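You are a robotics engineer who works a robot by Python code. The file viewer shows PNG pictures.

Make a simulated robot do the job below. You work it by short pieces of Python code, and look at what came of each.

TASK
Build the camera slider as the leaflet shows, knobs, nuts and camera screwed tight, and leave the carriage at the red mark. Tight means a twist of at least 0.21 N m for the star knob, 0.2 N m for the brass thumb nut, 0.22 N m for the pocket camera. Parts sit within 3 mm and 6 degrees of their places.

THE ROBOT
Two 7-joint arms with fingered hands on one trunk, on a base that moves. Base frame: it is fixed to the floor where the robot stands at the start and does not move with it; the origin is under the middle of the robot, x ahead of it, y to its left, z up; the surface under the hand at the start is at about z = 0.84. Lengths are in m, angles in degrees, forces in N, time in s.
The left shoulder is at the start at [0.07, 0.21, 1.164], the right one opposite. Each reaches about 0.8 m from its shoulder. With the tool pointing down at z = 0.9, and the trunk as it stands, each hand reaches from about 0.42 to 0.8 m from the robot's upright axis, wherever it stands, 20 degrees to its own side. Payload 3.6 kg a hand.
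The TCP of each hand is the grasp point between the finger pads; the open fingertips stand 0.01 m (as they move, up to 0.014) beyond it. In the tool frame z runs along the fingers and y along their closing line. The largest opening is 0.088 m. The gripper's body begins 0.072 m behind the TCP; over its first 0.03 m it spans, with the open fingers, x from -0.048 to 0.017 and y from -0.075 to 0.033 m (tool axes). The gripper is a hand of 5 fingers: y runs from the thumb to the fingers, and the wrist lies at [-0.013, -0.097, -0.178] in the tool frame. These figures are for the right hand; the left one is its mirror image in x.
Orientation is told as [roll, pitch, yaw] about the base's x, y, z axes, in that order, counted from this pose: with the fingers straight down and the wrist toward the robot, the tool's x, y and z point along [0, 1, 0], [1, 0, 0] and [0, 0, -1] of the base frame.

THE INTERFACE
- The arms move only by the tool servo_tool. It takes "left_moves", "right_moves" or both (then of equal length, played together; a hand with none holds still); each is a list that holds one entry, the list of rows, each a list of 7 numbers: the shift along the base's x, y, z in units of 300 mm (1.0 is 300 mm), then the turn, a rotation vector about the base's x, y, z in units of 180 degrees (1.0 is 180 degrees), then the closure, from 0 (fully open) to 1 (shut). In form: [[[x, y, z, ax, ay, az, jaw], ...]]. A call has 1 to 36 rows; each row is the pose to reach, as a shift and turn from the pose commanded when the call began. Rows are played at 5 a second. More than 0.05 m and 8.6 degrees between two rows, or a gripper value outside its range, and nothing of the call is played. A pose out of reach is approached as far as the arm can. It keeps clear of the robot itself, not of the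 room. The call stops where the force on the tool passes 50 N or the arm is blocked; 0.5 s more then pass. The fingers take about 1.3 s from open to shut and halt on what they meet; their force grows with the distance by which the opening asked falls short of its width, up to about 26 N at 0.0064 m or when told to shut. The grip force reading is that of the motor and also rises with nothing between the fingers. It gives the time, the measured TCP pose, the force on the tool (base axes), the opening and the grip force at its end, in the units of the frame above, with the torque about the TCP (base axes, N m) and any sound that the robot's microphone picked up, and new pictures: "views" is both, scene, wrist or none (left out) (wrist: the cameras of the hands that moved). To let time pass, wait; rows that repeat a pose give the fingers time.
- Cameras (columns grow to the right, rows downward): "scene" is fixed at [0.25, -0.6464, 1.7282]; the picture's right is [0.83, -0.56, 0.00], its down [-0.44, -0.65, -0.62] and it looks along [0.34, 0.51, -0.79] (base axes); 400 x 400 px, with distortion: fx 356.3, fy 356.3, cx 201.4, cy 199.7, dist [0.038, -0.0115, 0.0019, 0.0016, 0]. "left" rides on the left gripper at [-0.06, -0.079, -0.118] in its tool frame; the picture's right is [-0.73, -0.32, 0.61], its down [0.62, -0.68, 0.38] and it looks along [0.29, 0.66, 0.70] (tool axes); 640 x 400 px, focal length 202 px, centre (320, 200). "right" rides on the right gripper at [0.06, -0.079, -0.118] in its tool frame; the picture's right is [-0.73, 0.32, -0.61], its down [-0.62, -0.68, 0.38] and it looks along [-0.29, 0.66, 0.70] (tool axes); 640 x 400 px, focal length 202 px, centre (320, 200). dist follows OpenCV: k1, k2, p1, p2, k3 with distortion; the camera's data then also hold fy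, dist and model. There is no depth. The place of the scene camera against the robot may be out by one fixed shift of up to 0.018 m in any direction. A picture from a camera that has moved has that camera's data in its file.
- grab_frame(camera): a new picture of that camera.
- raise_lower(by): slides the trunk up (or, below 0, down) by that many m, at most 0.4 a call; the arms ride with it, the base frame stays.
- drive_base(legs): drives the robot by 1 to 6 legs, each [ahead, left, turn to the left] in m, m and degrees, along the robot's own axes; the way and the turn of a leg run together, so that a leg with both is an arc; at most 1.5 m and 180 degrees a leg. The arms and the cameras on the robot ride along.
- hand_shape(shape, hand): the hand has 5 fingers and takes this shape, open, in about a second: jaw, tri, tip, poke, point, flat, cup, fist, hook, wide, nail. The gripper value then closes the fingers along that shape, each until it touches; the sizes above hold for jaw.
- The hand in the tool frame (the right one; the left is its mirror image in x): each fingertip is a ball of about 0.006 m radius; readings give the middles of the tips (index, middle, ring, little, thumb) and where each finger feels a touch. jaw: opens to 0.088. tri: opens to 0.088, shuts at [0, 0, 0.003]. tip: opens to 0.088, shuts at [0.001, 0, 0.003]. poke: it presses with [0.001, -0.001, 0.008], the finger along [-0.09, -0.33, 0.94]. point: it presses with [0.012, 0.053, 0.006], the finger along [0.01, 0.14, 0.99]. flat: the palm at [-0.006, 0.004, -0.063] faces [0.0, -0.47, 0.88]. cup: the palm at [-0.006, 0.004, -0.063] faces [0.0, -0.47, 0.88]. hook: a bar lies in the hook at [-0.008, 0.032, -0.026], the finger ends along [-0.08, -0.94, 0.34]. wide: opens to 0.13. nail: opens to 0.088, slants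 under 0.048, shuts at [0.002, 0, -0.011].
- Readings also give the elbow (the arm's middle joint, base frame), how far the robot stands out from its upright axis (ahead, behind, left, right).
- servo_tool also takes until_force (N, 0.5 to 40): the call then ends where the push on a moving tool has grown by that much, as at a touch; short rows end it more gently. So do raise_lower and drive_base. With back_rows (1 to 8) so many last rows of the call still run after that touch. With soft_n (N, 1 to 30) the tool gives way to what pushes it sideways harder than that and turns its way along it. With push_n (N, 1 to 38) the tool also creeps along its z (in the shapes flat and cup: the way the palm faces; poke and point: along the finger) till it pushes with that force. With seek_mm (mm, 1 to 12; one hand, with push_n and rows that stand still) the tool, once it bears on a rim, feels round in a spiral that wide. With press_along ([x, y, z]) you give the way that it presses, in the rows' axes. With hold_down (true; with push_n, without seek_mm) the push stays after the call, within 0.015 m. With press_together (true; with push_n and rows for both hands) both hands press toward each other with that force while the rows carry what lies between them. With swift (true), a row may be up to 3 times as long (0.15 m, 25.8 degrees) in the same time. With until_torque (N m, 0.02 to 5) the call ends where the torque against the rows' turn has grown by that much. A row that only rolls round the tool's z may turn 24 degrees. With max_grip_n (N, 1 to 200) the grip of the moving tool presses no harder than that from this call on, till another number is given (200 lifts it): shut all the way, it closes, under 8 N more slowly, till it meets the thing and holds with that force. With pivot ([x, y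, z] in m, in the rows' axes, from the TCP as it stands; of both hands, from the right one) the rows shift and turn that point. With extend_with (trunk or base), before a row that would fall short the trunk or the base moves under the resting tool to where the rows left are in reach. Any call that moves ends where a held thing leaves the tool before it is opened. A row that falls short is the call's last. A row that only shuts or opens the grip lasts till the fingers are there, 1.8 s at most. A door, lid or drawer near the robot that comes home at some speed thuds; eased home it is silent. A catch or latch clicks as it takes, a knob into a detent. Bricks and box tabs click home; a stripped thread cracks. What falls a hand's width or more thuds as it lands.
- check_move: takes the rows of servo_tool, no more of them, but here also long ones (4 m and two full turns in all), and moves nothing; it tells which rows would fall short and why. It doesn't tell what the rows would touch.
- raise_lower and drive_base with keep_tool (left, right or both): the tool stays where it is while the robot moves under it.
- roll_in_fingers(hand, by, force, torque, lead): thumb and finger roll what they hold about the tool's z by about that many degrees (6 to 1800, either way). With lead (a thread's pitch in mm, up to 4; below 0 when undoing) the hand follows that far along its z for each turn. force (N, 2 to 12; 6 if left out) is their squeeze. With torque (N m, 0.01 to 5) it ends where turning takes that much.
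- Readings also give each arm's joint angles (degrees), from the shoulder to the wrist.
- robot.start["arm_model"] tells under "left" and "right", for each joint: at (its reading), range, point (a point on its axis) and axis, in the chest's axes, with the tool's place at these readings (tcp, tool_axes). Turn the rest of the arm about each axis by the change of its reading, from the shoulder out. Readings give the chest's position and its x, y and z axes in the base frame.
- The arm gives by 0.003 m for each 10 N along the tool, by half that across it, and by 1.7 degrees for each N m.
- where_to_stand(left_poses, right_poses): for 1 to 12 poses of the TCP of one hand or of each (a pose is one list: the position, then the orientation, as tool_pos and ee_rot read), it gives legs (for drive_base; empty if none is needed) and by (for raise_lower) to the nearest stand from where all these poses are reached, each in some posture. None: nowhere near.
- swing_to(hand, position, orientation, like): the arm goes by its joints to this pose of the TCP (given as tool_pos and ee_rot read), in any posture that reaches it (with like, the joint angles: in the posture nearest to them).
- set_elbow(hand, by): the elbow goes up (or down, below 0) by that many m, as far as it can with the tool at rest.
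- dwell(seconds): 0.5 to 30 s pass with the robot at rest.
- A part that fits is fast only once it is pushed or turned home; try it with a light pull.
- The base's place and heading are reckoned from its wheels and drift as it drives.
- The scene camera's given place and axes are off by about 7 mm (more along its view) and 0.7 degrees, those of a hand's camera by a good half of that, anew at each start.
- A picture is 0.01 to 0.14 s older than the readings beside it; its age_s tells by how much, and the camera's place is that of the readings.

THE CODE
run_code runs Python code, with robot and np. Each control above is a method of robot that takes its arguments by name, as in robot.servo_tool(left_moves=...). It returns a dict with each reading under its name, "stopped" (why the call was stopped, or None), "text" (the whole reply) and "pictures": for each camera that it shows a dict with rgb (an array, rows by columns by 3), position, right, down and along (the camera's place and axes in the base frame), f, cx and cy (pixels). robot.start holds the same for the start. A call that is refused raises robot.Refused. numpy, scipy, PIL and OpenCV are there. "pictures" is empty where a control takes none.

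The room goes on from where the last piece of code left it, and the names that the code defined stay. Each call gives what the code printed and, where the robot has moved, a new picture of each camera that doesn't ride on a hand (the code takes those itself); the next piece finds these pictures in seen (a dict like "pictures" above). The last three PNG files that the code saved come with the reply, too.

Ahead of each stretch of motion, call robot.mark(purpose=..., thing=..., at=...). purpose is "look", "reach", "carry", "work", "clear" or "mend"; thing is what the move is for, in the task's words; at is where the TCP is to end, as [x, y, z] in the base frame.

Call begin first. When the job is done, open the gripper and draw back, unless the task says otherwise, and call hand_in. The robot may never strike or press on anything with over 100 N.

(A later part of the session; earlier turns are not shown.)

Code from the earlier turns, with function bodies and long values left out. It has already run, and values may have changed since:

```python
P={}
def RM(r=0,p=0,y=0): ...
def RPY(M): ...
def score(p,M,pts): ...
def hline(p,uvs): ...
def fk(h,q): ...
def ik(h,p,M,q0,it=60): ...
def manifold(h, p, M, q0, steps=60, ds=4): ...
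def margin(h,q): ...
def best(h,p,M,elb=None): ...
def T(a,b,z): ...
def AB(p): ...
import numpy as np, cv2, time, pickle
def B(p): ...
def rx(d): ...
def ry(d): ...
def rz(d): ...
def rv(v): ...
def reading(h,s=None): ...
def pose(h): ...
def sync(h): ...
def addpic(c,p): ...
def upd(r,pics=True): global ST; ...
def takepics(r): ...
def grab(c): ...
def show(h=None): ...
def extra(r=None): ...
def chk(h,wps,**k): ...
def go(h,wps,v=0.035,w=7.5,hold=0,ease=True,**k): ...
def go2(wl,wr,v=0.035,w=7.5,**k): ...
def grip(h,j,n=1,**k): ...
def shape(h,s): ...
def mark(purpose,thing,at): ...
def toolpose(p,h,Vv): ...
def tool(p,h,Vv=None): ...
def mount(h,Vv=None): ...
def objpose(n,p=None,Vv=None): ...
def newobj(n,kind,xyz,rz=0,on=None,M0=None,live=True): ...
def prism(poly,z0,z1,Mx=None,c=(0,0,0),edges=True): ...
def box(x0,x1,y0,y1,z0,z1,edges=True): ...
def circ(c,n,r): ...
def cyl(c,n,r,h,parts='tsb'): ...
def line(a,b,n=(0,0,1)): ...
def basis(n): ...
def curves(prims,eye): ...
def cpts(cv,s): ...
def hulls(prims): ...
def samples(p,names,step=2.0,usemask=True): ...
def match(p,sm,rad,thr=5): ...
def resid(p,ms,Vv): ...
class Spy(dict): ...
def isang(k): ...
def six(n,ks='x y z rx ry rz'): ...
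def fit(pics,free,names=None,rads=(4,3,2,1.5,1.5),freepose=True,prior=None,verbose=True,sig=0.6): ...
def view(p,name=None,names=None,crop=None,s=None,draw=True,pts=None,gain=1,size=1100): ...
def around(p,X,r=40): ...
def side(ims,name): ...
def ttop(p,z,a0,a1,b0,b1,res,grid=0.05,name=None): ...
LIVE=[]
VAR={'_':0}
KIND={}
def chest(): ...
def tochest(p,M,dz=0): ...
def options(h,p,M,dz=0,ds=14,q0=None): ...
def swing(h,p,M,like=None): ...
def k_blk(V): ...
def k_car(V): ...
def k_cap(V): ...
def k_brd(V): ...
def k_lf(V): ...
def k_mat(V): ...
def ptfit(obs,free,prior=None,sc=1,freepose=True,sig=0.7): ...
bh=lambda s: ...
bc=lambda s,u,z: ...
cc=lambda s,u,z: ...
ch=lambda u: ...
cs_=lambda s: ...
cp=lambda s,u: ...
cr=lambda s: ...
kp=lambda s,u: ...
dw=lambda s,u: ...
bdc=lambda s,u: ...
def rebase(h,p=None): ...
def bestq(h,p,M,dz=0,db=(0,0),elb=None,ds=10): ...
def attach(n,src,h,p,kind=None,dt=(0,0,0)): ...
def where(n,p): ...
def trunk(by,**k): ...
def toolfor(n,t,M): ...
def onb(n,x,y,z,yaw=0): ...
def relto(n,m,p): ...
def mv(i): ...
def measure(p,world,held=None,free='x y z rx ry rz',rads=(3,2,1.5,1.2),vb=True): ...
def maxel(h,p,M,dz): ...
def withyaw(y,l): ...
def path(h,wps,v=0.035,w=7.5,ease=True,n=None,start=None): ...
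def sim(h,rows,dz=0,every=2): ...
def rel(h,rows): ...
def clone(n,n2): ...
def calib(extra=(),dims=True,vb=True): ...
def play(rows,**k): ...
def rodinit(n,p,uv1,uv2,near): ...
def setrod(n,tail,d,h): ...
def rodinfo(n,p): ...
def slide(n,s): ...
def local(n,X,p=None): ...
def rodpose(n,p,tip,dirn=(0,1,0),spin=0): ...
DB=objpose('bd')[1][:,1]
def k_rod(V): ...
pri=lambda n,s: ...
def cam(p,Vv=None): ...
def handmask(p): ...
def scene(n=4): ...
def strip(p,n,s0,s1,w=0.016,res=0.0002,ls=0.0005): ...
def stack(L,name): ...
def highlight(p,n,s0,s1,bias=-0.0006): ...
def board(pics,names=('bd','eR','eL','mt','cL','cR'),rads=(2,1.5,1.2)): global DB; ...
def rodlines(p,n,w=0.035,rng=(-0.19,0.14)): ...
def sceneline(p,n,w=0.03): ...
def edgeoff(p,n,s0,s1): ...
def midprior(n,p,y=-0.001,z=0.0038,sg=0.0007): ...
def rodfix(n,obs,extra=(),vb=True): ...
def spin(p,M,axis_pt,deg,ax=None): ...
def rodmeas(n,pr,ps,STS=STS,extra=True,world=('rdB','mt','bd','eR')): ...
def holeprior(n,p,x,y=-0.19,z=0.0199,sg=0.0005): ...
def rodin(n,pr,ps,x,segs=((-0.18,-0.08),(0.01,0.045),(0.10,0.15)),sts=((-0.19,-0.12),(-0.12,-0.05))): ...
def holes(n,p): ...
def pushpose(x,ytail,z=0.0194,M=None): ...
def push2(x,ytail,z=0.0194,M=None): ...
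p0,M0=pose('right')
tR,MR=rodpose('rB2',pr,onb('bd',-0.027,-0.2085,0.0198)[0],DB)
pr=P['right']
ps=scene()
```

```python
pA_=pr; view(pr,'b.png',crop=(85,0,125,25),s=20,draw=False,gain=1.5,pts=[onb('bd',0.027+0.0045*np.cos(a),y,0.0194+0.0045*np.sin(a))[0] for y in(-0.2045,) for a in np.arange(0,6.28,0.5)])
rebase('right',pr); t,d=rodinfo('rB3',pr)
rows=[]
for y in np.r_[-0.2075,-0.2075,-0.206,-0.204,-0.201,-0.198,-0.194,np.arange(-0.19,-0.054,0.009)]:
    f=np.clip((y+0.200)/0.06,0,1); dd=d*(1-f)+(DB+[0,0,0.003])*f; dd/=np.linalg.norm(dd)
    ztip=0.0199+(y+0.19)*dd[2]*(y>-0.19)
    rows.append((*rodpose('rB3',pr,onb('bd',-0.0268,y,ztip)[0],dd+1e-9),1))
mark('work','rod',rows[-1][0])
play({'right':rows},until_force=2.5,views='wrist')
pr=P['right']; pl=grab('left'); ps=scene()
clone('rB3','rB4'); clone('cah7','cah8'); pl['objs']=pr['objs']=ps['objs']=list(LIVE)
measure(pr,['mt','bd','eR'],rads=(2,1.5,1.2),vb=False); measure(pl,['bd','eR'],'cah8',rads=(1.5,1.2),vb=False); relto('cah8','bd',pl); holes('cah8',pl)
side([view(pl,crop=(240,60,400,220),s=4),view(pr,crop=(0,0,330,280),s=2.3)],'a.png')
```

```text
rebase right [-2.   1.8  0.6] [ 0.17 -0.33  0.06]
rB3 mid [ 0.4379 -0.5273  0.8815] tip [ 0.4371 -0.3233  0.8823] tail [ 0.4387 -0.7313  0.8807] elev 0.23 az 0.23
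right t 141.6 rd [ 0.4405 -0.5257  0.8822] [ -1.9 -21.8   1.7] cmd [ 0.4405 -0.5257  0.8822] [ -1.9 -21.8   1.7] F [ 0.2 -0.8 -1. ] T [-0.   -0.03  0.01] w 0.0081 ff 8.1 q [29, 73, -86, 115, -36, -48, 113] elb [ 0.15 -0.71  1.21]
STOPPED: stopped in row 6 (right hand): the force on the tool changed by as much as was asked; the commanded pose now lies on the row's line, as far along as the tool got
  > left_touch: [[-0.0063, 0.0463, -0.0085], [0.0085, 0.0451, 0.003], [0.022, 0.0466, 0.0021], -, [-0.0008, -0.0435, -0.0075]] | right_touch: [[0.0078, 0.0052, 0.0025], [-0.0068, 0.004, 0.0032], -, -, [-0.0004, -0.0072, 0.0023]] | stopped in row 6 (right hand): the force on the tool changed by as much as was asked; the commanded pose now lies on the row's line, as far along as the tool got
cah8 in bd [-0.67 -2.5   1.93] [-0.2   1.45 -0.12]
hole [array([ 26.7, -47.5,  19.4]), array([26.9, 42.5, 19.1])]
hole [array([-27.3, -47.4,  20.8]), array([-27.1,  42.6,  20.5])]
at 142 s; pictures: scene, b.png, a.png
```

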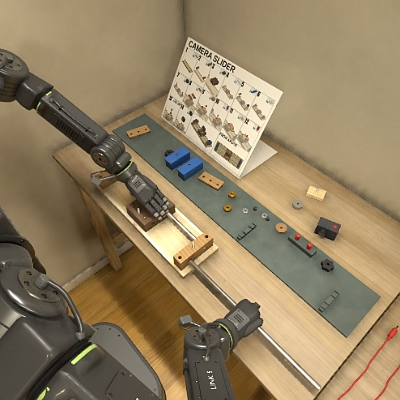

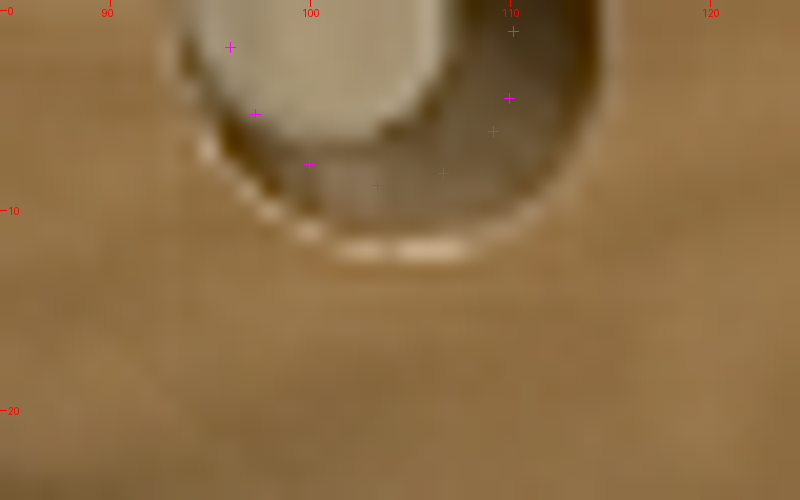

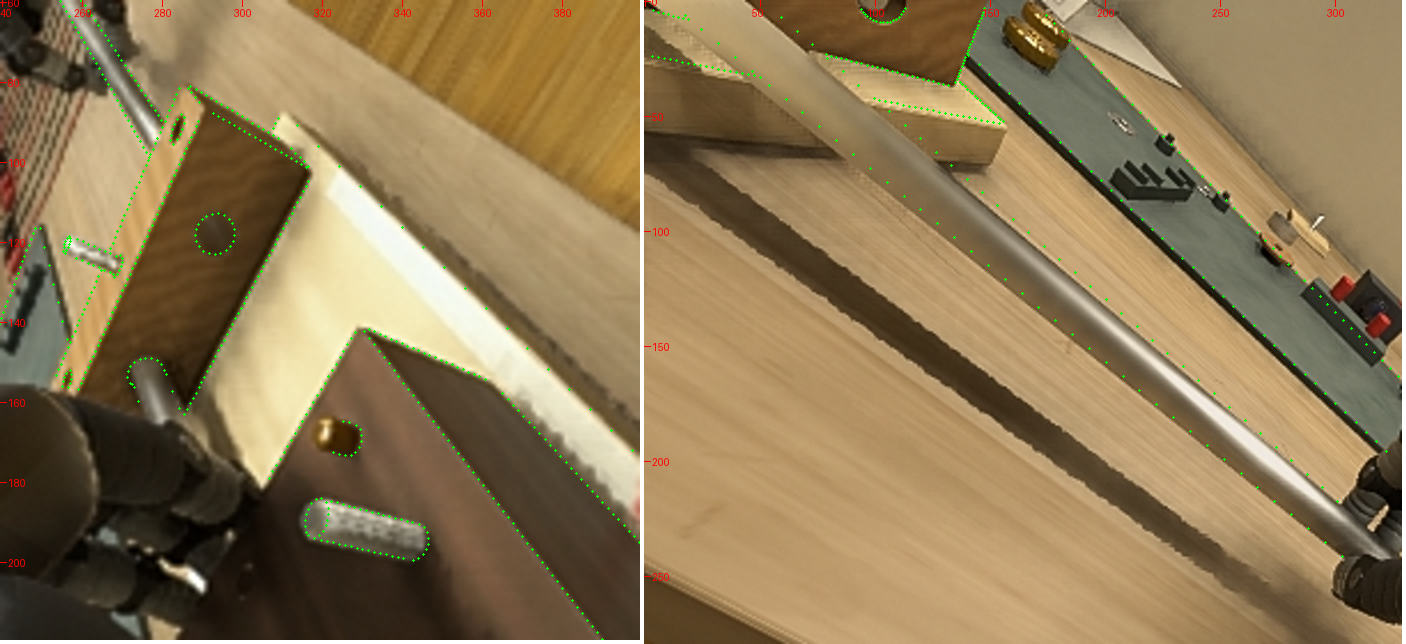

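```python
SM=[[(80,120),(130,150),(170,195),(168,222),(150,222),(135,195),(95,185),(80,160)],[(170,290),(250,280),(282,295),(280,400),(170,400)]]
ps['masks']=SM; board([ps,pl],names=('bd','eR','mt'))
tip=rodmeas('rB4',pr,ps)
stack([strip(ps,'rB4',-0.22,0.22),strip(pl,'rB4',-0.22,0.22),strip(pr,'rB4',-0.22,0.22)],'a.png')
side([view(ps,crop=(175,235,225,275),s=12,names=['eR','bd']),view(pr,crop=(0,0,130,90),s=4.5)],'b.png')
```

```text
board moved [ 0.08 -0.04  0.02] [0.4656, -0.1166, 0.1607]
line [19.3933 -0.      0.012  61.    ]
offs [-0.0, -0.0, -0.0, 0.2, -0.1, 0.0, 0.1] res [ 0.1  0.2  0.  -0.5  0.3 -0.  -0.3  0.2 -0.8] tip sd [0.4 0.6]
widths [11.8, 12.05, 12.0]
rB4 mid [ 0.4408 -0.5261  0.8796] tip [ 0.4398 -0.3221  0.8774] tail [ 0.4417 -0.7301  0.8818] elev -0.61 az 0.27
tip in board [ -26.3 -205.5   16. ]
scene rB4 down in strip = [-0.95 -0.01 -0.32]
left rB4 down in strip = [-0.87 -0.01 -0.49]
right rB4 down in strip = [-0.56 -0.01 -0.83]
at 142 s; pictures: a.png, b.png
```

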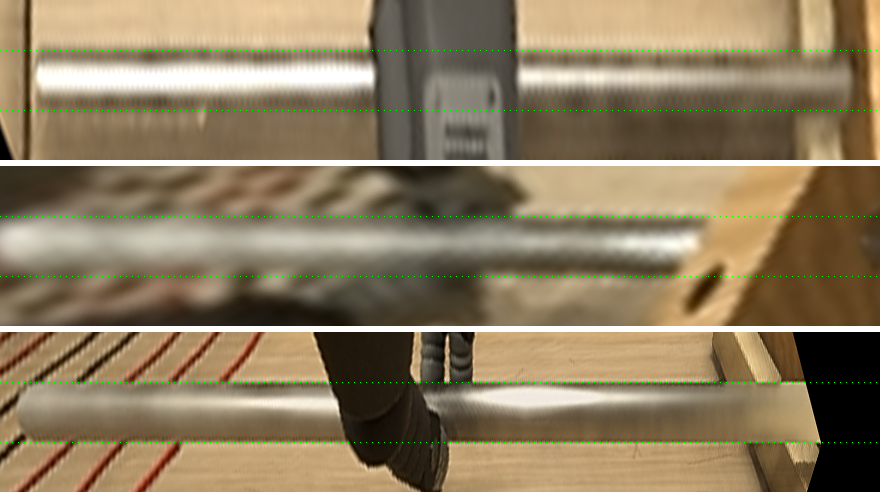

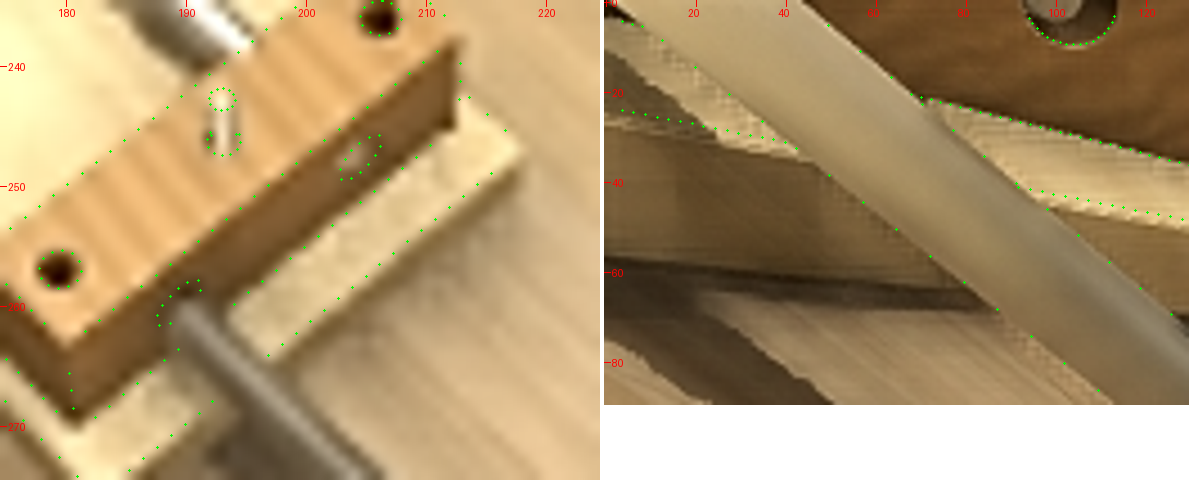

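```python
rebase('right',pr); p0,M0=pose('right')
mark('mend','rod',p0)
play({'right':[(p0+[0,-0.003,0.001],M0,1),(p0+[-0.0005,-0.004,0.004],M0,1),(p0+[-0.0005,-0.002,0.004],M0,1)]},views='wrist',quiet=True)
pr=P['right']; ps=scene(); clone('rB4','rB5'); pr['objs']=ps['objs']=list(LIVE)
tip=rodmeas('rB5',pr,ps)
def stroke(n,x,dv,y0,y1=-0.055,zend=0.0203):
    """translate by dv, run straight in, then level the rod about the block's hole"""
    rebase('right',pr); p0,M0=pose('right'); t,d=rodinfo(n,pr); rows=[]
    for y in np.r_[y0+0.001,y0+0.003,y0+0.005,y0+0.008,y0+0.012,np.arange(-0.19,y1+0.001,0.009)]:
        f=np.clip((y+0.195)/0.06,0,1); dd=d*(1-f)+(DB+[0,0,(zend-0.0199)/0.135])*f; dd/=np.linalg.norm(dd)
        ztip=0.0199+(y+0.19)*dd[2]*(y>-0.19); pa,Ma=rodpose(n,pr,onb('bd',x,y,ztip)[0],dd+1e-9)
        pb=p0+dv+DB*(y-y0); rows.append((pb*(1-f)+pa*f,Ma,1))
    mark('work','rod',rows[-1][0]); return play({'right':rows},until_force=2.5,views='wrist')
err=np.array([-0.027,0,0.0199])-tip; err[1]=0; print(err)
if np.linalg.norm(err)<0.0014:
    stroke('rB5',-0.027,err*0.5,tip[1])
    pr=P['right']; pl=grab('left'); view(pl,'a.png',crop=(240,60,400,220),s=4,draw=False)
```

```text
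rebase right [ 0.4  0.3 -0.9] [ 0.03 -0.02 -0.07]
line [19.8471  0.0002 -0.012  61.    ]
offs [-0.1, -0.1, -0.0, 0.3, -0.1, 0.1, 0.2] res [ 0.2  0.2  0.1 -0.7  0.4 -0.2 -0.4 -0.2 -1.2] tip sd [0.4 0.6]
widths [11.8, 12.0, 11.95]
rB5 mid [ 0.4396 -0.5283  0.8857] tip [ 0.4435 -0.3243  0.8834] tail [ 0.4357 -0.7322  0.888 ] elev -0.66 az -1.10
tip in board [ -22.7 -207.7   21.9]
[-0.00431086  0.         -0.00204907]
at 143 s; pictures: scene
```

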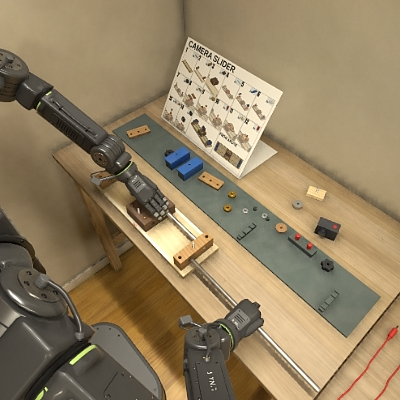

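```python
show('right'); rebase('right',pr); p0,M0=pose('right')
play({'right':[(p0+err*0.6,M0,1),(p0+err+[0,0.0005,0],M0,1)]},views='wrist')
pr=P['right']; ps=scene(); clone('rB5','rB6'); pr['objs']=ps['objs']=list(LIVE)
tip=rodmeas('rB6',pr,ps)
err=np.array([-0.027,0,0.0199])-tip; err[1]=0; print(err)
if np.linalg.norm(err)<0.0014:
    stroke('rB6',-0.027,err*0.5,tip[1])
    pr=P['right']; pl=grab('left'); view(pl,'a.png',crop=(240,60,400,220),s=4,draw=False)
```

```text
right t 142.6 rd [ 0.4391 -0.527   0.887 ] [ -1.9 -21.8   1.7] cmd [ 0.4405 -0.5274  0.8853] [ -1.9 -21.8   1.6] F [ 0.2 -0.7 -0.7] T [-0.02  0.02  0.01] w 0.0079 ff 8.0 q [29, 75, -85, 116, -36, -47, 113] elb [ 0.15 -0.71  1.21]
  > left_touch: [[-0.0062, 0.0481, -0.0079], [0.0088, 0.045, 0.0032], [0.0222, 0.0462, 0.002], -, [-0.0008, -0.0449, -0.0077]] | right_touch: [[0.0091, 0.0047, 0.0031], [-0.0054, 0.0038, 0.0022], -, -, [0.0, -0.0072, 0.0016]]
rebase right [-0.3 -0.1  1.9] [ 0.02 -0.01  0.07]
right t 143.6 rd [ 0.4344 -0.5277  0.8866] [ -1.8 -21.8   1.7] cmd [ 0.4359 -0.527   0.8852] [ -1.8 -21.8   1.7] F [ 0.5 -0.2 -0.9] T [ 0.    0.   -0.02] w 0.0079 ff 8.5 q [28, 75, -85, 117, -37, -48, 113] elb [ 0.15 -0.71  1.21]
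  > left_touch: [[-0.0051, 0.0466, -0.0078], [0.009, 0.0455, 0.003], [0.0219, 0.0455, 0.0008], -, [-0.0011, -0.0439, -0.0072]] | right_touch: [[0.0082, 0.0049, 0.0026], [-0.0066, 0.0042, 0.0031], -, -, [0.0005, -0.0072, 0.0009]]
line [19.6995 -0.0002 -0.002  61.    ]
offs [-0.0, -0.0, -0.0, 0.2, -0.2, -0.0, 0.2] res [ 0.1  0.1  0.1 -0.6  0.5  0.  -0.4  0.1 -0.8] tip sd [0.3 0.6]
widths [11.9, 12.05, 12.05]
rB6 mid [ 0.4348 -0.5281  0.8835] tip [ 0.4388 -0.3242  0.8816] tail [ 0.4309 -0.7321  0.8854] elev -0.54 az -1.10
tip in board [ -27.4 -207.5   20.1]
[ 0.00040874  0.         -0.00023782]
rebase right [-0.7 -0.3  0. ] [ 0.04  0.03 -0.03]
rB6 mid [ 0.4348 -0.5281  0.8835] tip [ 0.4388 -0.3242  0.8816] tail [ 0.4309 -0.7321  0.8854] elev -0.54 az -1.10
right t 150.7 rd [ 0.4398 -0.3751  0.8821] [ -1.4 -22.    2.5] cmd [ 0.4396 -0.3749  0.8829] [ -1.1 -21.8   2.6] F [-0.5  0.3 -1. ] T [-0.01  0.02  0.  ] w 0.0073 ff 8.1 q [29, 52, -86, 119, -29, -68, 96] elb [ 0.2  -0.65  1.12]
  > left_touch: [[-0.0064, 0.047, -0.008], [0.009, 0.0465, 0.0035], [0.0223, 0.0457, 0.0011], -, [-0.0014, -0.0436, -0.0079]] | right_touch: [[0.0072, 0.0048, 0.0031], [-0.0075, 0.0042, 0.0023], -, -, [-0.0015, -0.0063, 0.0029]]
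at 151 s; pictures: scene, a.png
```

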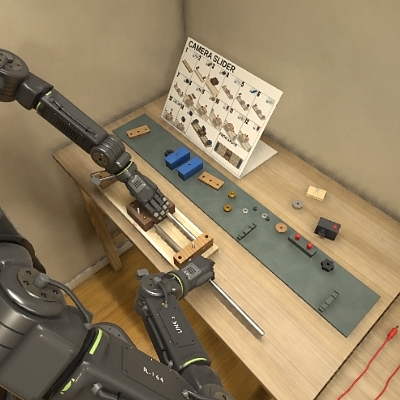

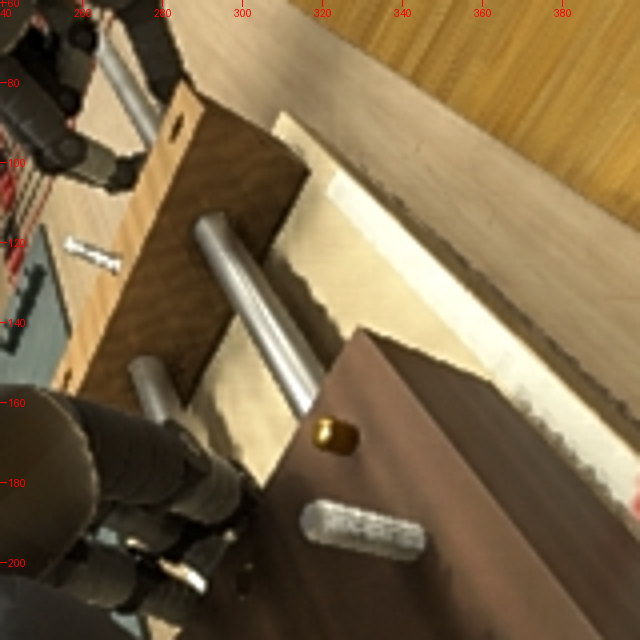

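```python
ps=scene(); clone('rB6','rB7'); clone('cah8','cah9'); pl['objs']=pr['objs']=ps['objs']=list(LIVE)
measure(pr,['mt','bd','eR'],rads=(2,1.5,1.2),vb=False); measure(pl,['bd','eR'],'cah9',rads=(1.5,1.2),vb=False); relto('cah9','bd',pl); holes('cah9',pl)
stack([strip(ps,'rB7',-0.22,0.22),strip(pl,'rB7',-0.22,0.22),strip(pr,'rB7',-0.22,0.22)],'a.png')
rodfix('rB7',rodlines(pr,'rB7',w=0.015)+[highlight(ps,'rB7',*s) for s in((-0.19,-0.12),(-0.12,-0.05))],midprior('rB7',pr)+holeprior('rB7',pr,-0.027))
tip=rodin('rB7',pr,ps,-0.027)
print([ (round(e[0][2]*1000,2),round(e[1]*1000,2)) for e in [edgeoff(pl,'rB7',0.10,0.14),edgeoff(pl,'rB7',0.14,0.18)]])
stack([strip(ps,'rB7',-0.22,0.22),strip(pl,'rB7',-0.22,0.22),strip(pr,'rB7',-0.22,0.22)],'b.png')
```

```text
cah9 in bd [-0.75 -2.12  1.87] [-0.46  1.53 -0.18]
hole [array([ 26.6, -47.1,  19.5]), array([26.9, 42.9, 18.8])]
hole [array([-27.4, -46.9,  20.9]), array([-27.1,  43.1,  20.2])]
scene rB7 down in strip = [-0.95 -0.   -0.32]
left rB7 down in strip = [-0.85 -0.   -0.52]
right rB7 down in strip = [-0.56 -0.   -0.83]
line [18.7852  0.0001 -0.006  56.    ]
offs [0.8, -0.4, 0.9, 0.3] res [ 0.2 -0.4 -0.9  0.6 -0.6 -1.7  0.2 -1.3] tip sd [0.5 0.8]
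offs [-0.1, 0.0, 0.4, -0.2] res [ 0.3 -0.3 -0.9  0.5 -0.5 -2.5  0.4 -1.5] tip sd [0.5 0.8]
widths [11.8, 10.75, 12.6]
rB7 mid [ 0.4394 -0.3747  0.8806] tip [ 0.4383 -0.1707  0.8833] tail [ 0.4404 -0.5786  0.8778] elev 0.77 az 0.29
tip in board [-27.4 -54.   21.9]
[(0.72, 10.25), (-0.05, 11.8)]
scene rB7 down in strip = [-0.95 -0.   -0.32]
left rB7 down in strip = [-0.85  0.   -0.53]
right rB7 down in strip = [-0.55  0.01 -0.83]
at 151 s; pictures: a.png, b.png
```

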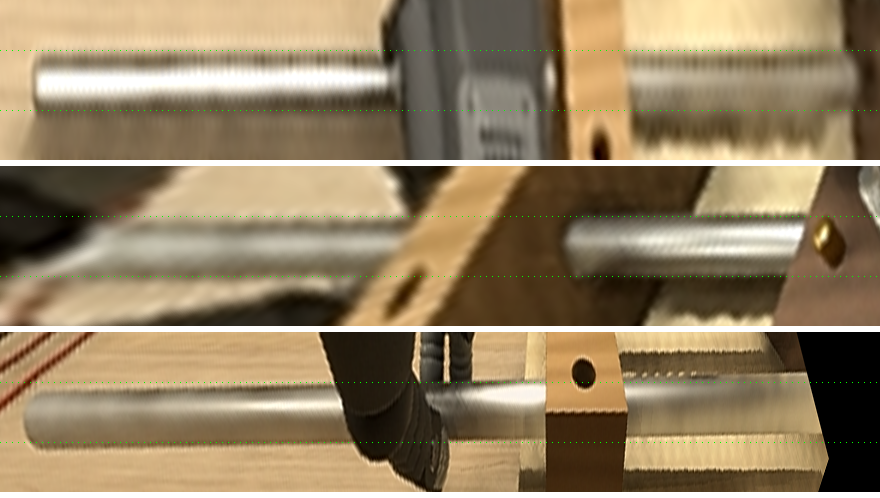

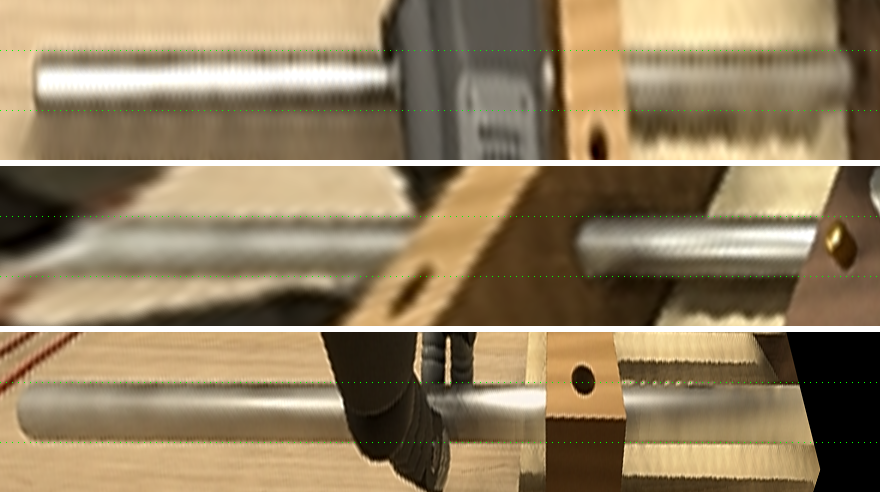

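```python
rebase('right',pr); p0,M0=pose('right')
rows=[(p0+DB*s+[0,0,0.0004],M0,1) for s in np.r_[0.003,0.005,0.007,0.009,0.012,0.016,0.021,0.026,0.031]]
mark('work','rod',rows[-1][0])
play({'right':rows},until_force=2.5,views='wrist')
pr=P['right']; view(pr,'a.png',crop=(0,0,400,300),s=2,draw=False)
```

```text
rebase right [ 1.   1.  -1.6] [-0.39 -0.19 -0.23]
right t 153.0 rd [ 0.44   -0.3433  0.8844] [ -1.4 -22.    2.5] cmd [ 0.4405 -0.3429  0.8816] [ -1.5 -22.    2.5] F [ 0.   0.  -0.3] T [ 0.01 -0.    0.01] w 0.0073 ff 8.0 q [30, 47, -87, 118, -28, -72, 94] elb [ 0.21 -0.63  1.11]
  > left_touch: [[-0.0063, 0.047, -0.0081], [0.009, 0.0462, 0.0036], [0.0225, 0.0464, 0.0007], -, [-0.0007, -0.0441, -0.0078]] | right_touch: [[0.0073, 0.0049, 0.003], [-0.0076, 0.0037, 0.0027], -, -, [-0.0007, -0.007, 0.0026]]
at 153 s; pictures: scene, a.png
```

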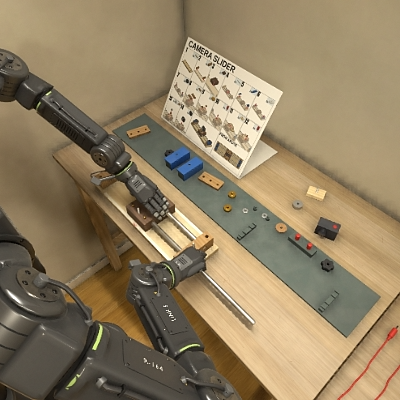

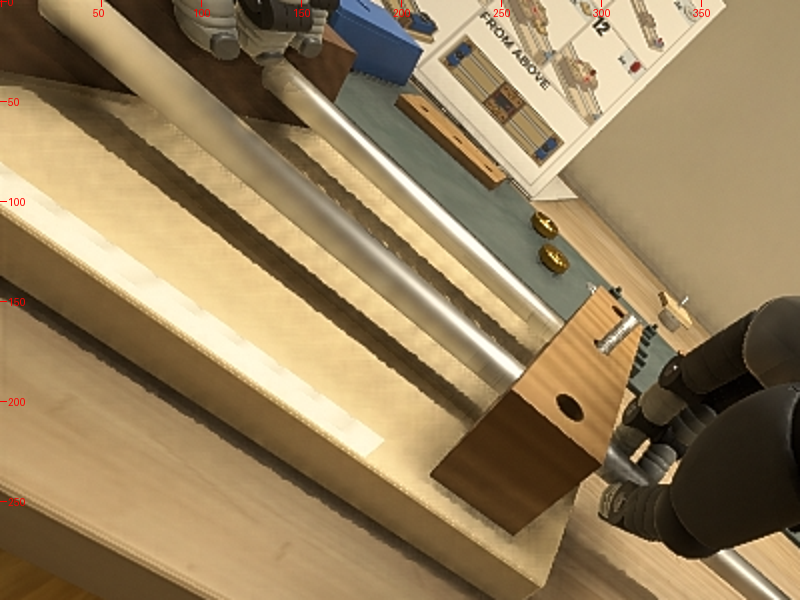

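```python
measure(pr,['mt','bd','eR'],rads=(2,1.5,1.2),vb=False); rebase('right',pr)
LIVE.remove('rB7'); newobj('rB','rod',(-0.027,-0.226,0.0190),on='bd')
MP=rv(DB*np.radians(-22))@RM(0,0,VAR['bd.rz']); MP2=rx(11)@MP
pb=push2(-0.027,-0.438,0.018); pm=pb+MP2@[0,0.0073,0]
mark('reach','rod',pb)
grip('right',0.68,quiet=True)
go('right',[(pm+DB*0.014,MP2,0.68),(pm,MP2,0.75),(pb,MP2,0.98)],views='wrist')
pr=P['right']; measure(pr,['mt','bd','eR'],rads=(2,1.5,1.2),vb=False)
fit([pr],six('rB','z rx'),names=['rB'],freepose=False,rads=(3,2,1.5)); t,d=rodinfo('rB',pr); print(local('bd',t-d*0.204))
T0,M0=tool(pr,'right'); print(local('bd',T0+M0@[0.0065,0.0073,0.003]))
view(pr,'a.png',crop=(200,120,400,300),s=3,gain=1.3)
```

```text
rebase right [ 0.3 -0.5  1. ] [ 0.1  -0.   -0.07]
right t 157.2 rd [ 0.4326 -0.5662  0.8789] [ 12.1 -21.5  -3.9] cmd [ 0.432  -0.567   0.8782] [ 11.8 -21.6  -4.3] F [ 0.4 -0.2 -1.1] T [ 0.01  0.02 -0.02] w 0.0058 ff 1.2 q [20, 80, -78, 108, -55, -34, 144] elb [ 0.13 -0.72  1.23]
  > left_touch: [[-0.006, 0.0473, -0.008], [0.0089, 0.0457, 0.0025], [0.0218, 0.0461, 0.0007], -, [-0.0012, -0.044, -0.0071]]
98/rB:116,0.18
  rB z 19.49(0.18) rx 0.26(0.10)
rB mid [ 0.4392 -0.3426  0.8809] tip [ 0.4387 -0.1386  0.8818] tail [ 0.4398 -0.5466  0.88  ] elev 0.26 az 0.16
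[-0.027      -0.42999791  0.01856348]
[-0.02730221 -0.44222579  0.01885226]
at 157 s; pictures: scene, a.png
```

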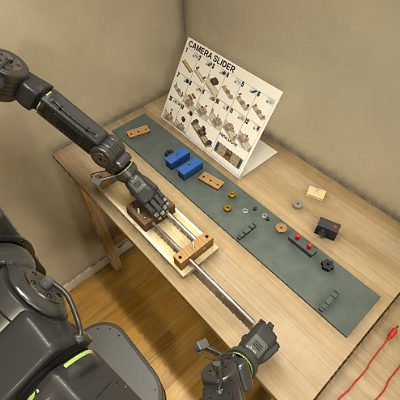

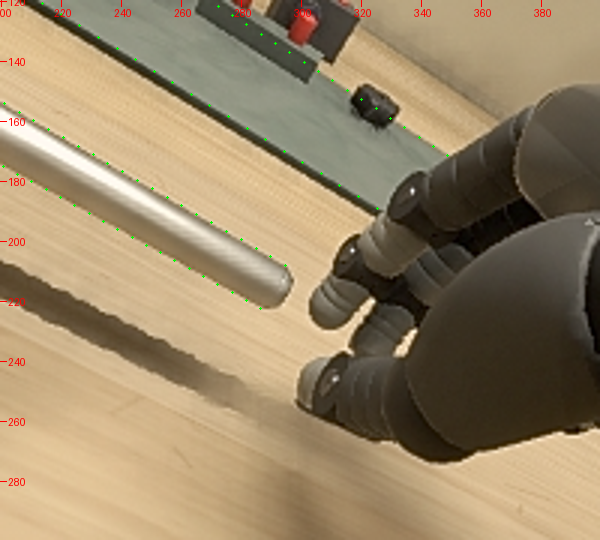

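```python
rebase('right',pr)
ys=np.r_[-0.434,-0.430,-0.425,np.linspace(-0.415,-0.243,17),-0.238,-0.234,-0.231,-0.227,-0.222,-0.216,-0.211,-0.2075]
rows=[(push2(-0.027,y,np.interp(y,[-0.43,-0.25],[0.0178,0.019])),MP2,0.98) for y in ys]
mark('work','rod',rows[-1][0])
play({'right':rows},until_force=3,views='wrist')
pr=P['right']; pl=grab('left'); clone('cah9','cah10'); pl['objs']=list(LIVE); measure(pl,['bd','eR'],'cah10',rads=(1.5,1.2),vb=False); relto('cah10','bd',pl); holes('cah10',pl)
measure(pr,['mt','bd','eR'],rads=(2,1.5,1.2),vb=False); T0,M0=tool(pr,'right'); print(local('bd',T0+M0@[0.0065,0.0073,0.003])+[0,0.006,0])
side([view(pr,crop=(150,100,400,300),s=2.8,gain=1.3,draw=False),view(pl,crop=(260,180,520,400),s=2.6,draw=False)],'a.png')
```

```text
rebase right [-0.3  1.7  0.8] [0.24 0.03 0.39]
right t 167.2 rd [ 0.4312 -0.3378  0.8785] [ 11.7 -21.7  -4.3] cmd [ 0.4313 -0.3365  0.8792] [ 11.8 -21.6  -4.3] F [0.7 0.6 0.5] T [-0.05 -0.   -0.01] w 0.0024 ff 0.0 q [25, 49, -84, 118, -33, -65, 107] elb [ 0.19 -0.63  1.11]
  > left_touch: [[-0.0065, 0.0472, -0.0078], [0.0082, 0.0464, 0.0042], [0.0221, 0.0455, 0.0019], -, [-0.001, -0.0447, -0.007]]
cah10 in bd [-1.7  -1.06  1.71] [ 0.12  1.45 -0.1 ]
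hole [array([ 25.7, -46.1,  18.9]), array([25.8, 43.9, 19.1])]
hole [array([-28.3, -46.1,  20.3]), array([-28.2,  43.9,  20.5])]
[-0.02752224 -0.20803901  0.01749662]
at 167 s; pictures: scene, a.png
```

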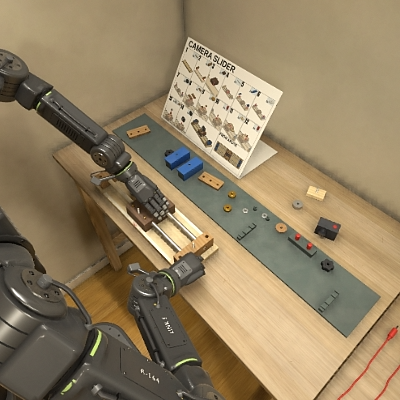

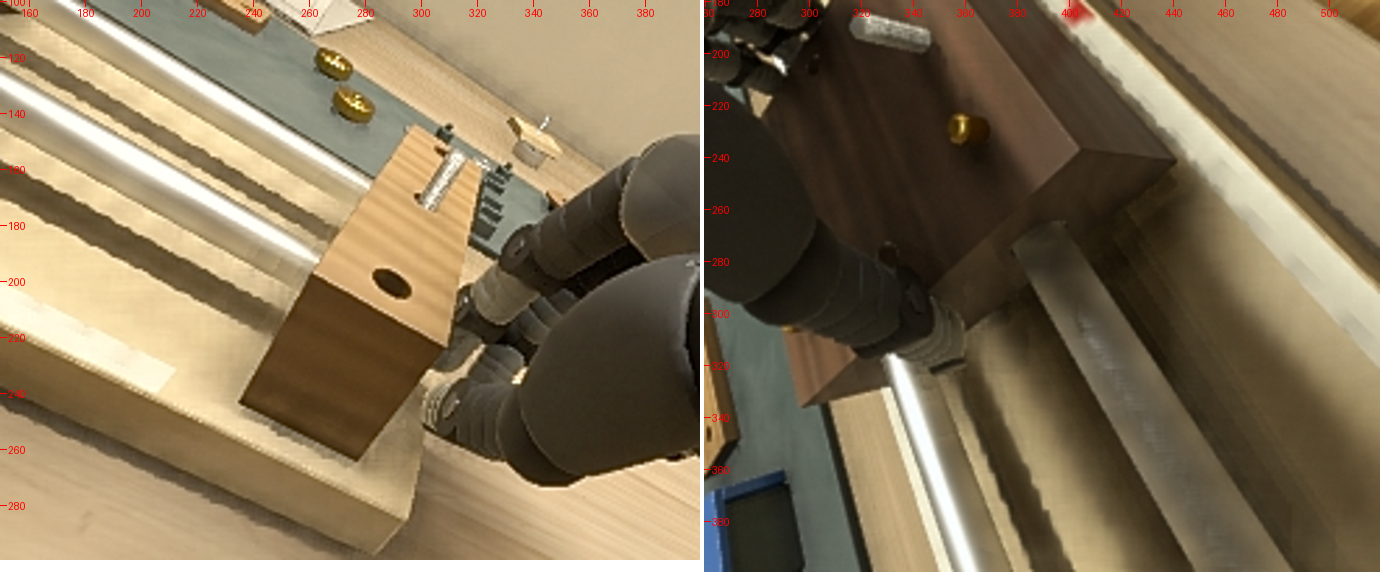

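```python
rebase('right',pr)
rows=[(push2(-0.027,y,0.0192),MP2,0.98) for y in(-0.2068,-0.2055,-0.2045)]
mark('work','rod',rows[-1][0])
play({'right':rows},until_force=3,views='wrist',quiet=True)
pr=P['right']; measure(pr,['mt','bd','eR'],rads=(2,1.5,1.2),vb=False); T0,M0=tool(pr,'right'); print(local('bd',T0+M0@[0.0065,0.0073,0.003])+[0,0.006,0])
VAR['rB.y']=0; VAR['rB.z']=0.0194; VAR['rB.rx']=0
mark('clear','carriage',pose('left')[0])
grip('left',0.17,views='wrist')
pl=P['left']; LIVE.remove('cah10'); newobj('cc','car',(0,0,0.001),on='bd'); pl['objs']=list(LIVE)
measure(pl,['bd','eR'],'cc',rads=(3,2,1.5,1.2))
view(pl,'a.png',crop=(220,60,520,400),s=2.2)
```

```text
rebase right [-0.5 -0.5 -1.5] [-0.01 -0.22 -0.13]
[-0.02698654 -0.20536498  0.01971333]
left t 169.8 rd [ 0.4649 -0.1167  0.8934] [ 17.   -0.8 -91.5] cmd [ 0.467  -0.1169  0.8932] [ 16.9  -0.8 -91.5] F [-0.3 -0.1 -0.2] T [ 0.02 -0.02  0.01] w 0.1093 ff 0.1 q [75, 45, -118, 104, 73, -16, -33] elb [0.32 0.2  1.23]
  > left_mean force: [-0.08, 0.01, -0.7] | right_mean force: [0.07, -0.3, -0.07] | right_touch: [[0.0121, 0.0061, 0.0045], -, -, -, -]
102/bd:103,0.23 102/eR:175,0.15
  l40 x 0.75(0.09) y 0.27(0.55) z -0.37(0.17) rx -0.04(0.06) ry 0.04(0.08) rz -0.03(0.04)
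102/cc:352,0.18
  cc x -0.31(0.10) y -1.27(0.14) z 0.08(0.17) rx -0.06(0.13) ry 0.15(0.13) rz 0.24(0.07)
at 170 s; pictures: scene, a.png
```

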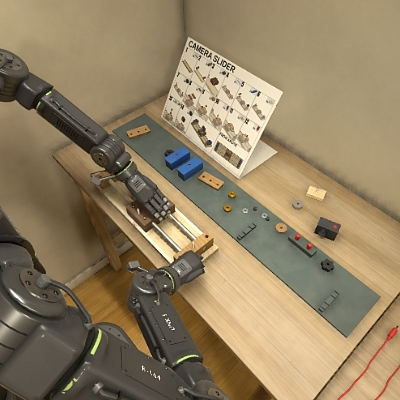

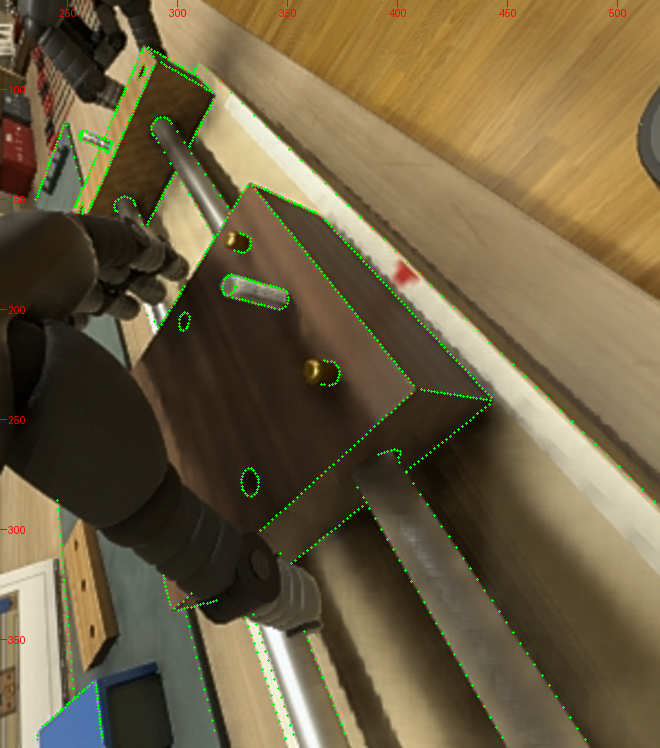

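```python
db=(0.045,-0.105); print(chest()[0])
tests=[('cR pick','left',(0.666,-0.062,0.88),ry(-12)@RM(0,0,-90)),('cR place','left',(0.466,-0.309,0.905),ry(-12)@RM(0,0,-90)),
('cL pick','left',(0.666,0.003,0.88),ry(-12)@RM(0,0,90)),('cL place','left',(0.466,0.075,0.905),ry(12)@RM(0,0,-90)),
('wash1','left',(0.69,-0.30,0.85),RM(0,0,-30)),('Lend','left',(0.466,0.073,0.92),RM(0,0,0)),('wash2','right',(0.725,-0.35,0.85),RM(0,0,20)),('Rend','right',(0.466,-0.307,0.92),RM(0,0,50)),
('knob2','right',(0.72,-0.57,0.86),RM(0,0,0)),('strip1','left',(0.655,0.20,0.855),RM(0,0,72)),('car','left',(0.426,-0.117,0.91),RM(0,0,-45)),('carR','right',(0.466,-0.117,0.91),RM(0,0,60)),('cam','right',(0.81,-0.49,0.87),RM(0,0,20))]
for nm,h,p,M in tests: print(nm,[bestq(h,p,M,dz,db,ds=14)[0::2] for dz in(-0.18,-0.10,-0.02)])
```

```text
[ 0.02482041 -0.2143279   1.3077    ]
cR pick [(25, [0.37, 0.09, 1.15]), (30, [0.38, 0.08, 1.17]), (30, [0.39, 0.05, 1.2])]
cR place [(19, [0.39, 0.05, 1.2]), (23, [0.35, 0.06, 1.07]), (32, [0.33, 0.06, 1.12])]
cL pick [(6, [0.4, 0.03, 1.2]), (9, [0.41, 0.02, 1.23]), (12, [0.42, 0.0, 1.25])]
cL place [(-1, None), (9, [0.26, 0.17, 1.22]), (-1, None)]
wash1 [(37, [0.43, -0.02, 1.1]), (41, [0.42, -0.04, 1.12]), (35, [0.4, -0.07, 1.13])]
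Lend [(14, [0.1, 0.19, 1.08]), (18, [0.11, 0.2, 1.18]), (26, [0.16, 0.2, 1.27])]
wash2 [(38, [0.44, -0.59, 1.11]), (38, [0.43, -0.58, 1.11]), (30, [0.41, -0.54, 1.14])]
Rend [(15, [0.41, -0.68, 1.12]), (19, [0.39, -0.68, 1.13]), (27, [0.38, -0.67, 1.17])]
knob2 [(36, [0.38, -0.72, 1.13]), (42, [0.38, -0.71, 1.15]), (48, [0.38, -0.68, 1.18])]
strip1 [(15, [0.34, 0.12, 1.14]), (24, [0.36, 0.1, 1.18]), (30, [0.37, 0.07, 1.19])]
car [(1, [0.2, 0.19, 1.15]), (6, [0.14, 0.13, 1.01]), (16, [0.26, 0.17, 1.26])]
carR [(22, [0.44, -0.49, 1.14]), (23, [0.43, -0.5, 1.11]), (22, [0.38, -0.5, 1.1])]
cam [(30, [0.44, -0.58, 1.11]), (-1, None), (-1, None)]
at 170 s; pictures: none, as the robot has not moved
```

```python
for db in[(0,0),(0,-0.055),(0,-0.105)]:
    for lean in(6,12,18):
        print(db,lean,[(bestq('left',(0.666,0.003,0.88),ry(-lean)@RM(0,0,90),dz,db,ds=14)[0],bestq('left',(0.666,0.003,0.93),ry(-lean)@RM(0,0,90),dz,db,ds=14)[0]) for dz in(-0.06,0,0.05)],
          [(bestq('left',(0.466,0.075,0.90),ry(lean)@RM(0,0,-90),dz,db,ds=14)[0],bestq('left',(0.466,0.075,0.935),ry(lean)@RM(0,0,-90),dz,db,ds=14)[0]) for dz in(0,0.05,0.09)])
```

```text
(0, 0) 6 [(-1, -1), (-1, -1), (-1, -1)] [(28, 26), (30, 29), (30, 30)]
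(0, 0) 12 [(8, 5), (12, 8), (-1, 12)] [(23, 22), (24, 24), (23, 24)]
(0, 0) 18 [(9, 8), (14, 9), (-1, 14)] [(0, -1), (-1, -1), (-1, -1)]
(0, -0.055) 6 [(8, 5), (-1, 9), (-1, -1)] [(23, 19), (24, 24), (23, 24)]
(0, -0.055) 12 [(10, 9), (15, 11), (-1, 15)] [(-1, -1), (-1, -1), (-1, -1)]
(0, -0.055) 18 [(12, 9), (14, 13), (20, 14)] [(-1, 10), (-1, -1), (-1, -1)]
(0, -0.105) 6 [(11, 8), (14, 12), (-1, 14)] [(-1, -1), (-1, -1), (-1, -1)]
(0, -0.105) 12 [(14, 10), (16, 14), (-1, 16)] [(-1, -1), (-1, -1), (-1, -1)]
(0, -0.105) 18 [(13, 12), (18, 13), (22, 18)] [(-1, -1), (-1, -1), (-1, -1)]
at 170 s; pictures: none, as the robot has not moved
```

```python
rebase('left',pl); rebase('right',pr); pL,ML=pose('left'); pR,MR=pose('right')
MK=ry(-13)@RM(0,0,90); tK=np.array([VAR['cL.x']-0.0005,VAR['cL.y']-0.0022,VAR['cL.z']-0.0015]); print(tK)
mark('clear','carriage',pL+[-0.01,0,0.05])
go2([(pL+[-0.008,0,0.045],ML,0.17)],[(pR+[0.01,-0.035,0.03],MR,0.9)],v=0.025,quiet=True)
shape('left','tri')
wl=[((0.53,-0.085,0.955),ry(-15)@RM(0,0,-40),0.2),((0.60,-0.04,0.95),ry(-14)@RM(0,0,30),0.43),(tK+[-0.008,0,0.035],MK,0.43)]
wr=[((0.52,-0.43,0.96),RM(5,-10,10),0.5),((0.62,-0.40,0.965),RM(0,0,20),0.5)]
print(chk('left',wl+[(tK,MK,0.43)]).split('\n')[0]); print(chk('right',wr).split('\n')[0]); sim('left',path('left',wl),0,4)
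```

```text
rebase left [ 0.2  0.2 -0.3] [-0.11  0.06 -0.01]
rebase right [-0.  -0.8  0.6] [-0.08  0.66 -0.13]
[0.66555838 0.00312669 0.87864334]
every row is in reach
every row is in reach
0 [ 0.465 -0.114  0.94 ] [ 17.  -2. -88.] [  78   49 -113  111   68  -21  -24] True elb [0.302 0.214 1.251] max b 0.221
4 [ 0.507 -0.097  0.952] [ 13.  -9. -59.] [ 60  53 -92 112  36 -31  18] True elb [0.269 0.226 1.205] max b 0.226
8 [ 0.542 -0.078  0.955] [  8. -13. -31.] [ 48  50 -77 111  18 -45  47] True elb [0.257 0.215 1.168] max b 0.218
12 [ 0.571 -0.06   0.953] [ -0. -14.  -0.] [ 42  43 -68 107   6 -63  71] True elb [0.259 0.186 1.133] max b 0.195
16 [ 0.598 -0.041  0.95 ] [ -7. -12.  29.] [ 40  33 -61  98   1 -80  88] True elb [0.275 0.144 1.11 ] max b 0.162
20 [ 0.627 -0.021  0.939] [-11.  -8.  57.] [  72   28 -103   82   32  -81  130] False elb [0.359 0.117 1.216] max b None
24 [0.654 0.    0.917] [-13.  -1.  86.] [  75   15 -110   54   54  -81  143] True elb [0.38  0.051 1.22 ] max b 0.051
25 [0.658 0.003 0.914] [-13.   0.  90.] [  74   13 -109   49   56  -81  143] True elb [0.381 0.041 1.215] max b 0.041
at 172 s; pictures: scene
```

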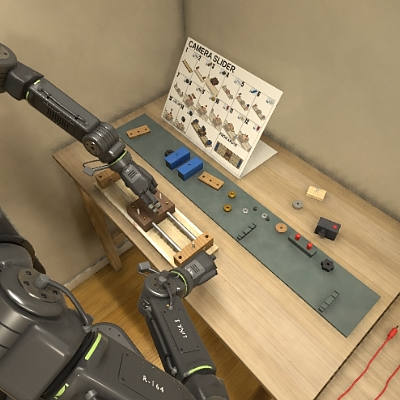

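```python
import inspect
for h in ('left','right'):
    show(h)
print(wl); print(wr); print(tK); print(RPY(MK))
```

```text
left t 171.9 rd [ 0.4582 -0.1178  0.9384] [ 17.   -0.8 -91.5] cmd [ 0.4591 -0.1167  0.9379] [ 16.9  -0.9 -91.5] F [-0.2 -0.8 -0.6] T [0.03 0.04 0.02] w 0.0814 ff 0.0 q [79, 49, -115, 112, 71, -22, -29] elb [0.3  0.21 1.26]
right t 171.9 rd [ 0.4409 -0.3697  0.9118] [ 11.7 -20.9  -4.3] cmd [ 0.4413 -0.3694  0.91  ] [ 11.7 -20.9  -4.3] F [-0.3 -0.5  0.4] T [ 0.   -0.05  0.03] w 0.0096 ff 0.0 q [29, 57, -82, 124, -27, -62, 106] elb [ 0.19 -0.66  1.14]
[((0.53, -0.085, 0.955), array([[ 0.62088515,  0.73994211,  0.25881905],
       [ 0.76604444, -0.64278761,  0.        ],
       [ 0.16636568,  0.19826689, -0.96592583]]), 0.2), ((0.6, -0.04, 0.95), array([[-0.48514786,  0.84030075,  0.2419219 ],
       [ 0.8660254 ,  0.5       ,  0.        ],
       [-0.12096095,  0.20951051, -0.97029573]]), 0.43), (array([0.65755838, 0.00312669, 0.91364334]), array([[-0.97437006,  0.        ,  0.22495105],
       [ 0.        ,  1.        ,  0.        ],
       [-0.22495105,  0.        , -0.97437006]]), 0.43)]
[((0.52, -0.43, 0.96), array([[-0.1878919 ,  0.96984631,  0.15522489],
       [ 0.97843219,  0.17101007,  0.1158706 ],
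       [ 0.08583165,  0.17364818, -0.98106026]]), 0.5), ((0.62, -0.4, 0.965), array([[-0.34202014,  0.93969262,  0.        ],
       [ 0.93969262,  0.34202014,  0.        ],
       [ 0.        ,  0.        , -1.        ]]), 0.5)]
[0.66555838 0.00312669 0.87864334]
[-13.   0.  90.]
at 172 s; pictures: none, as the robot has not moved
```

```python
ps=scene()
view(ps,'a.png',draw=True)
pl=grab('left'); view(pl,'b.png',draw=False)
print(LIVE)
for n in ('cL','cR','bd','eL','eR','cc'):
    t,M=objpose(n); print(n,np.round(t,4),np.round(RPY(M),1) if False else np.round(np.degrees(np.arctan2(M[1,0],M[0,0])),2))
print(KIND['cap'] if not callable(KIND['cap']) else 'callable')
```

```text
['cL', 'cR', 'bd', 'eR', 'eL', 'mt', 'rA', 'rB', 'cc']
cL [0.6661 0.0053 0.8801] 0.1
cR [ 0.6662 -0.0596  0.8801] 0.07
bd [ 0.4656 -0.1166  0.8614] 0.16
eL [0.4651 0.0734 0.8614] 0.16
eR [ 0.4661 -0.3066  0.8614] 0.16
cc [ 0.4653 -0.1178  0.8615] 0.4
callable
at 175 s; pictures: a.png, b.png
```

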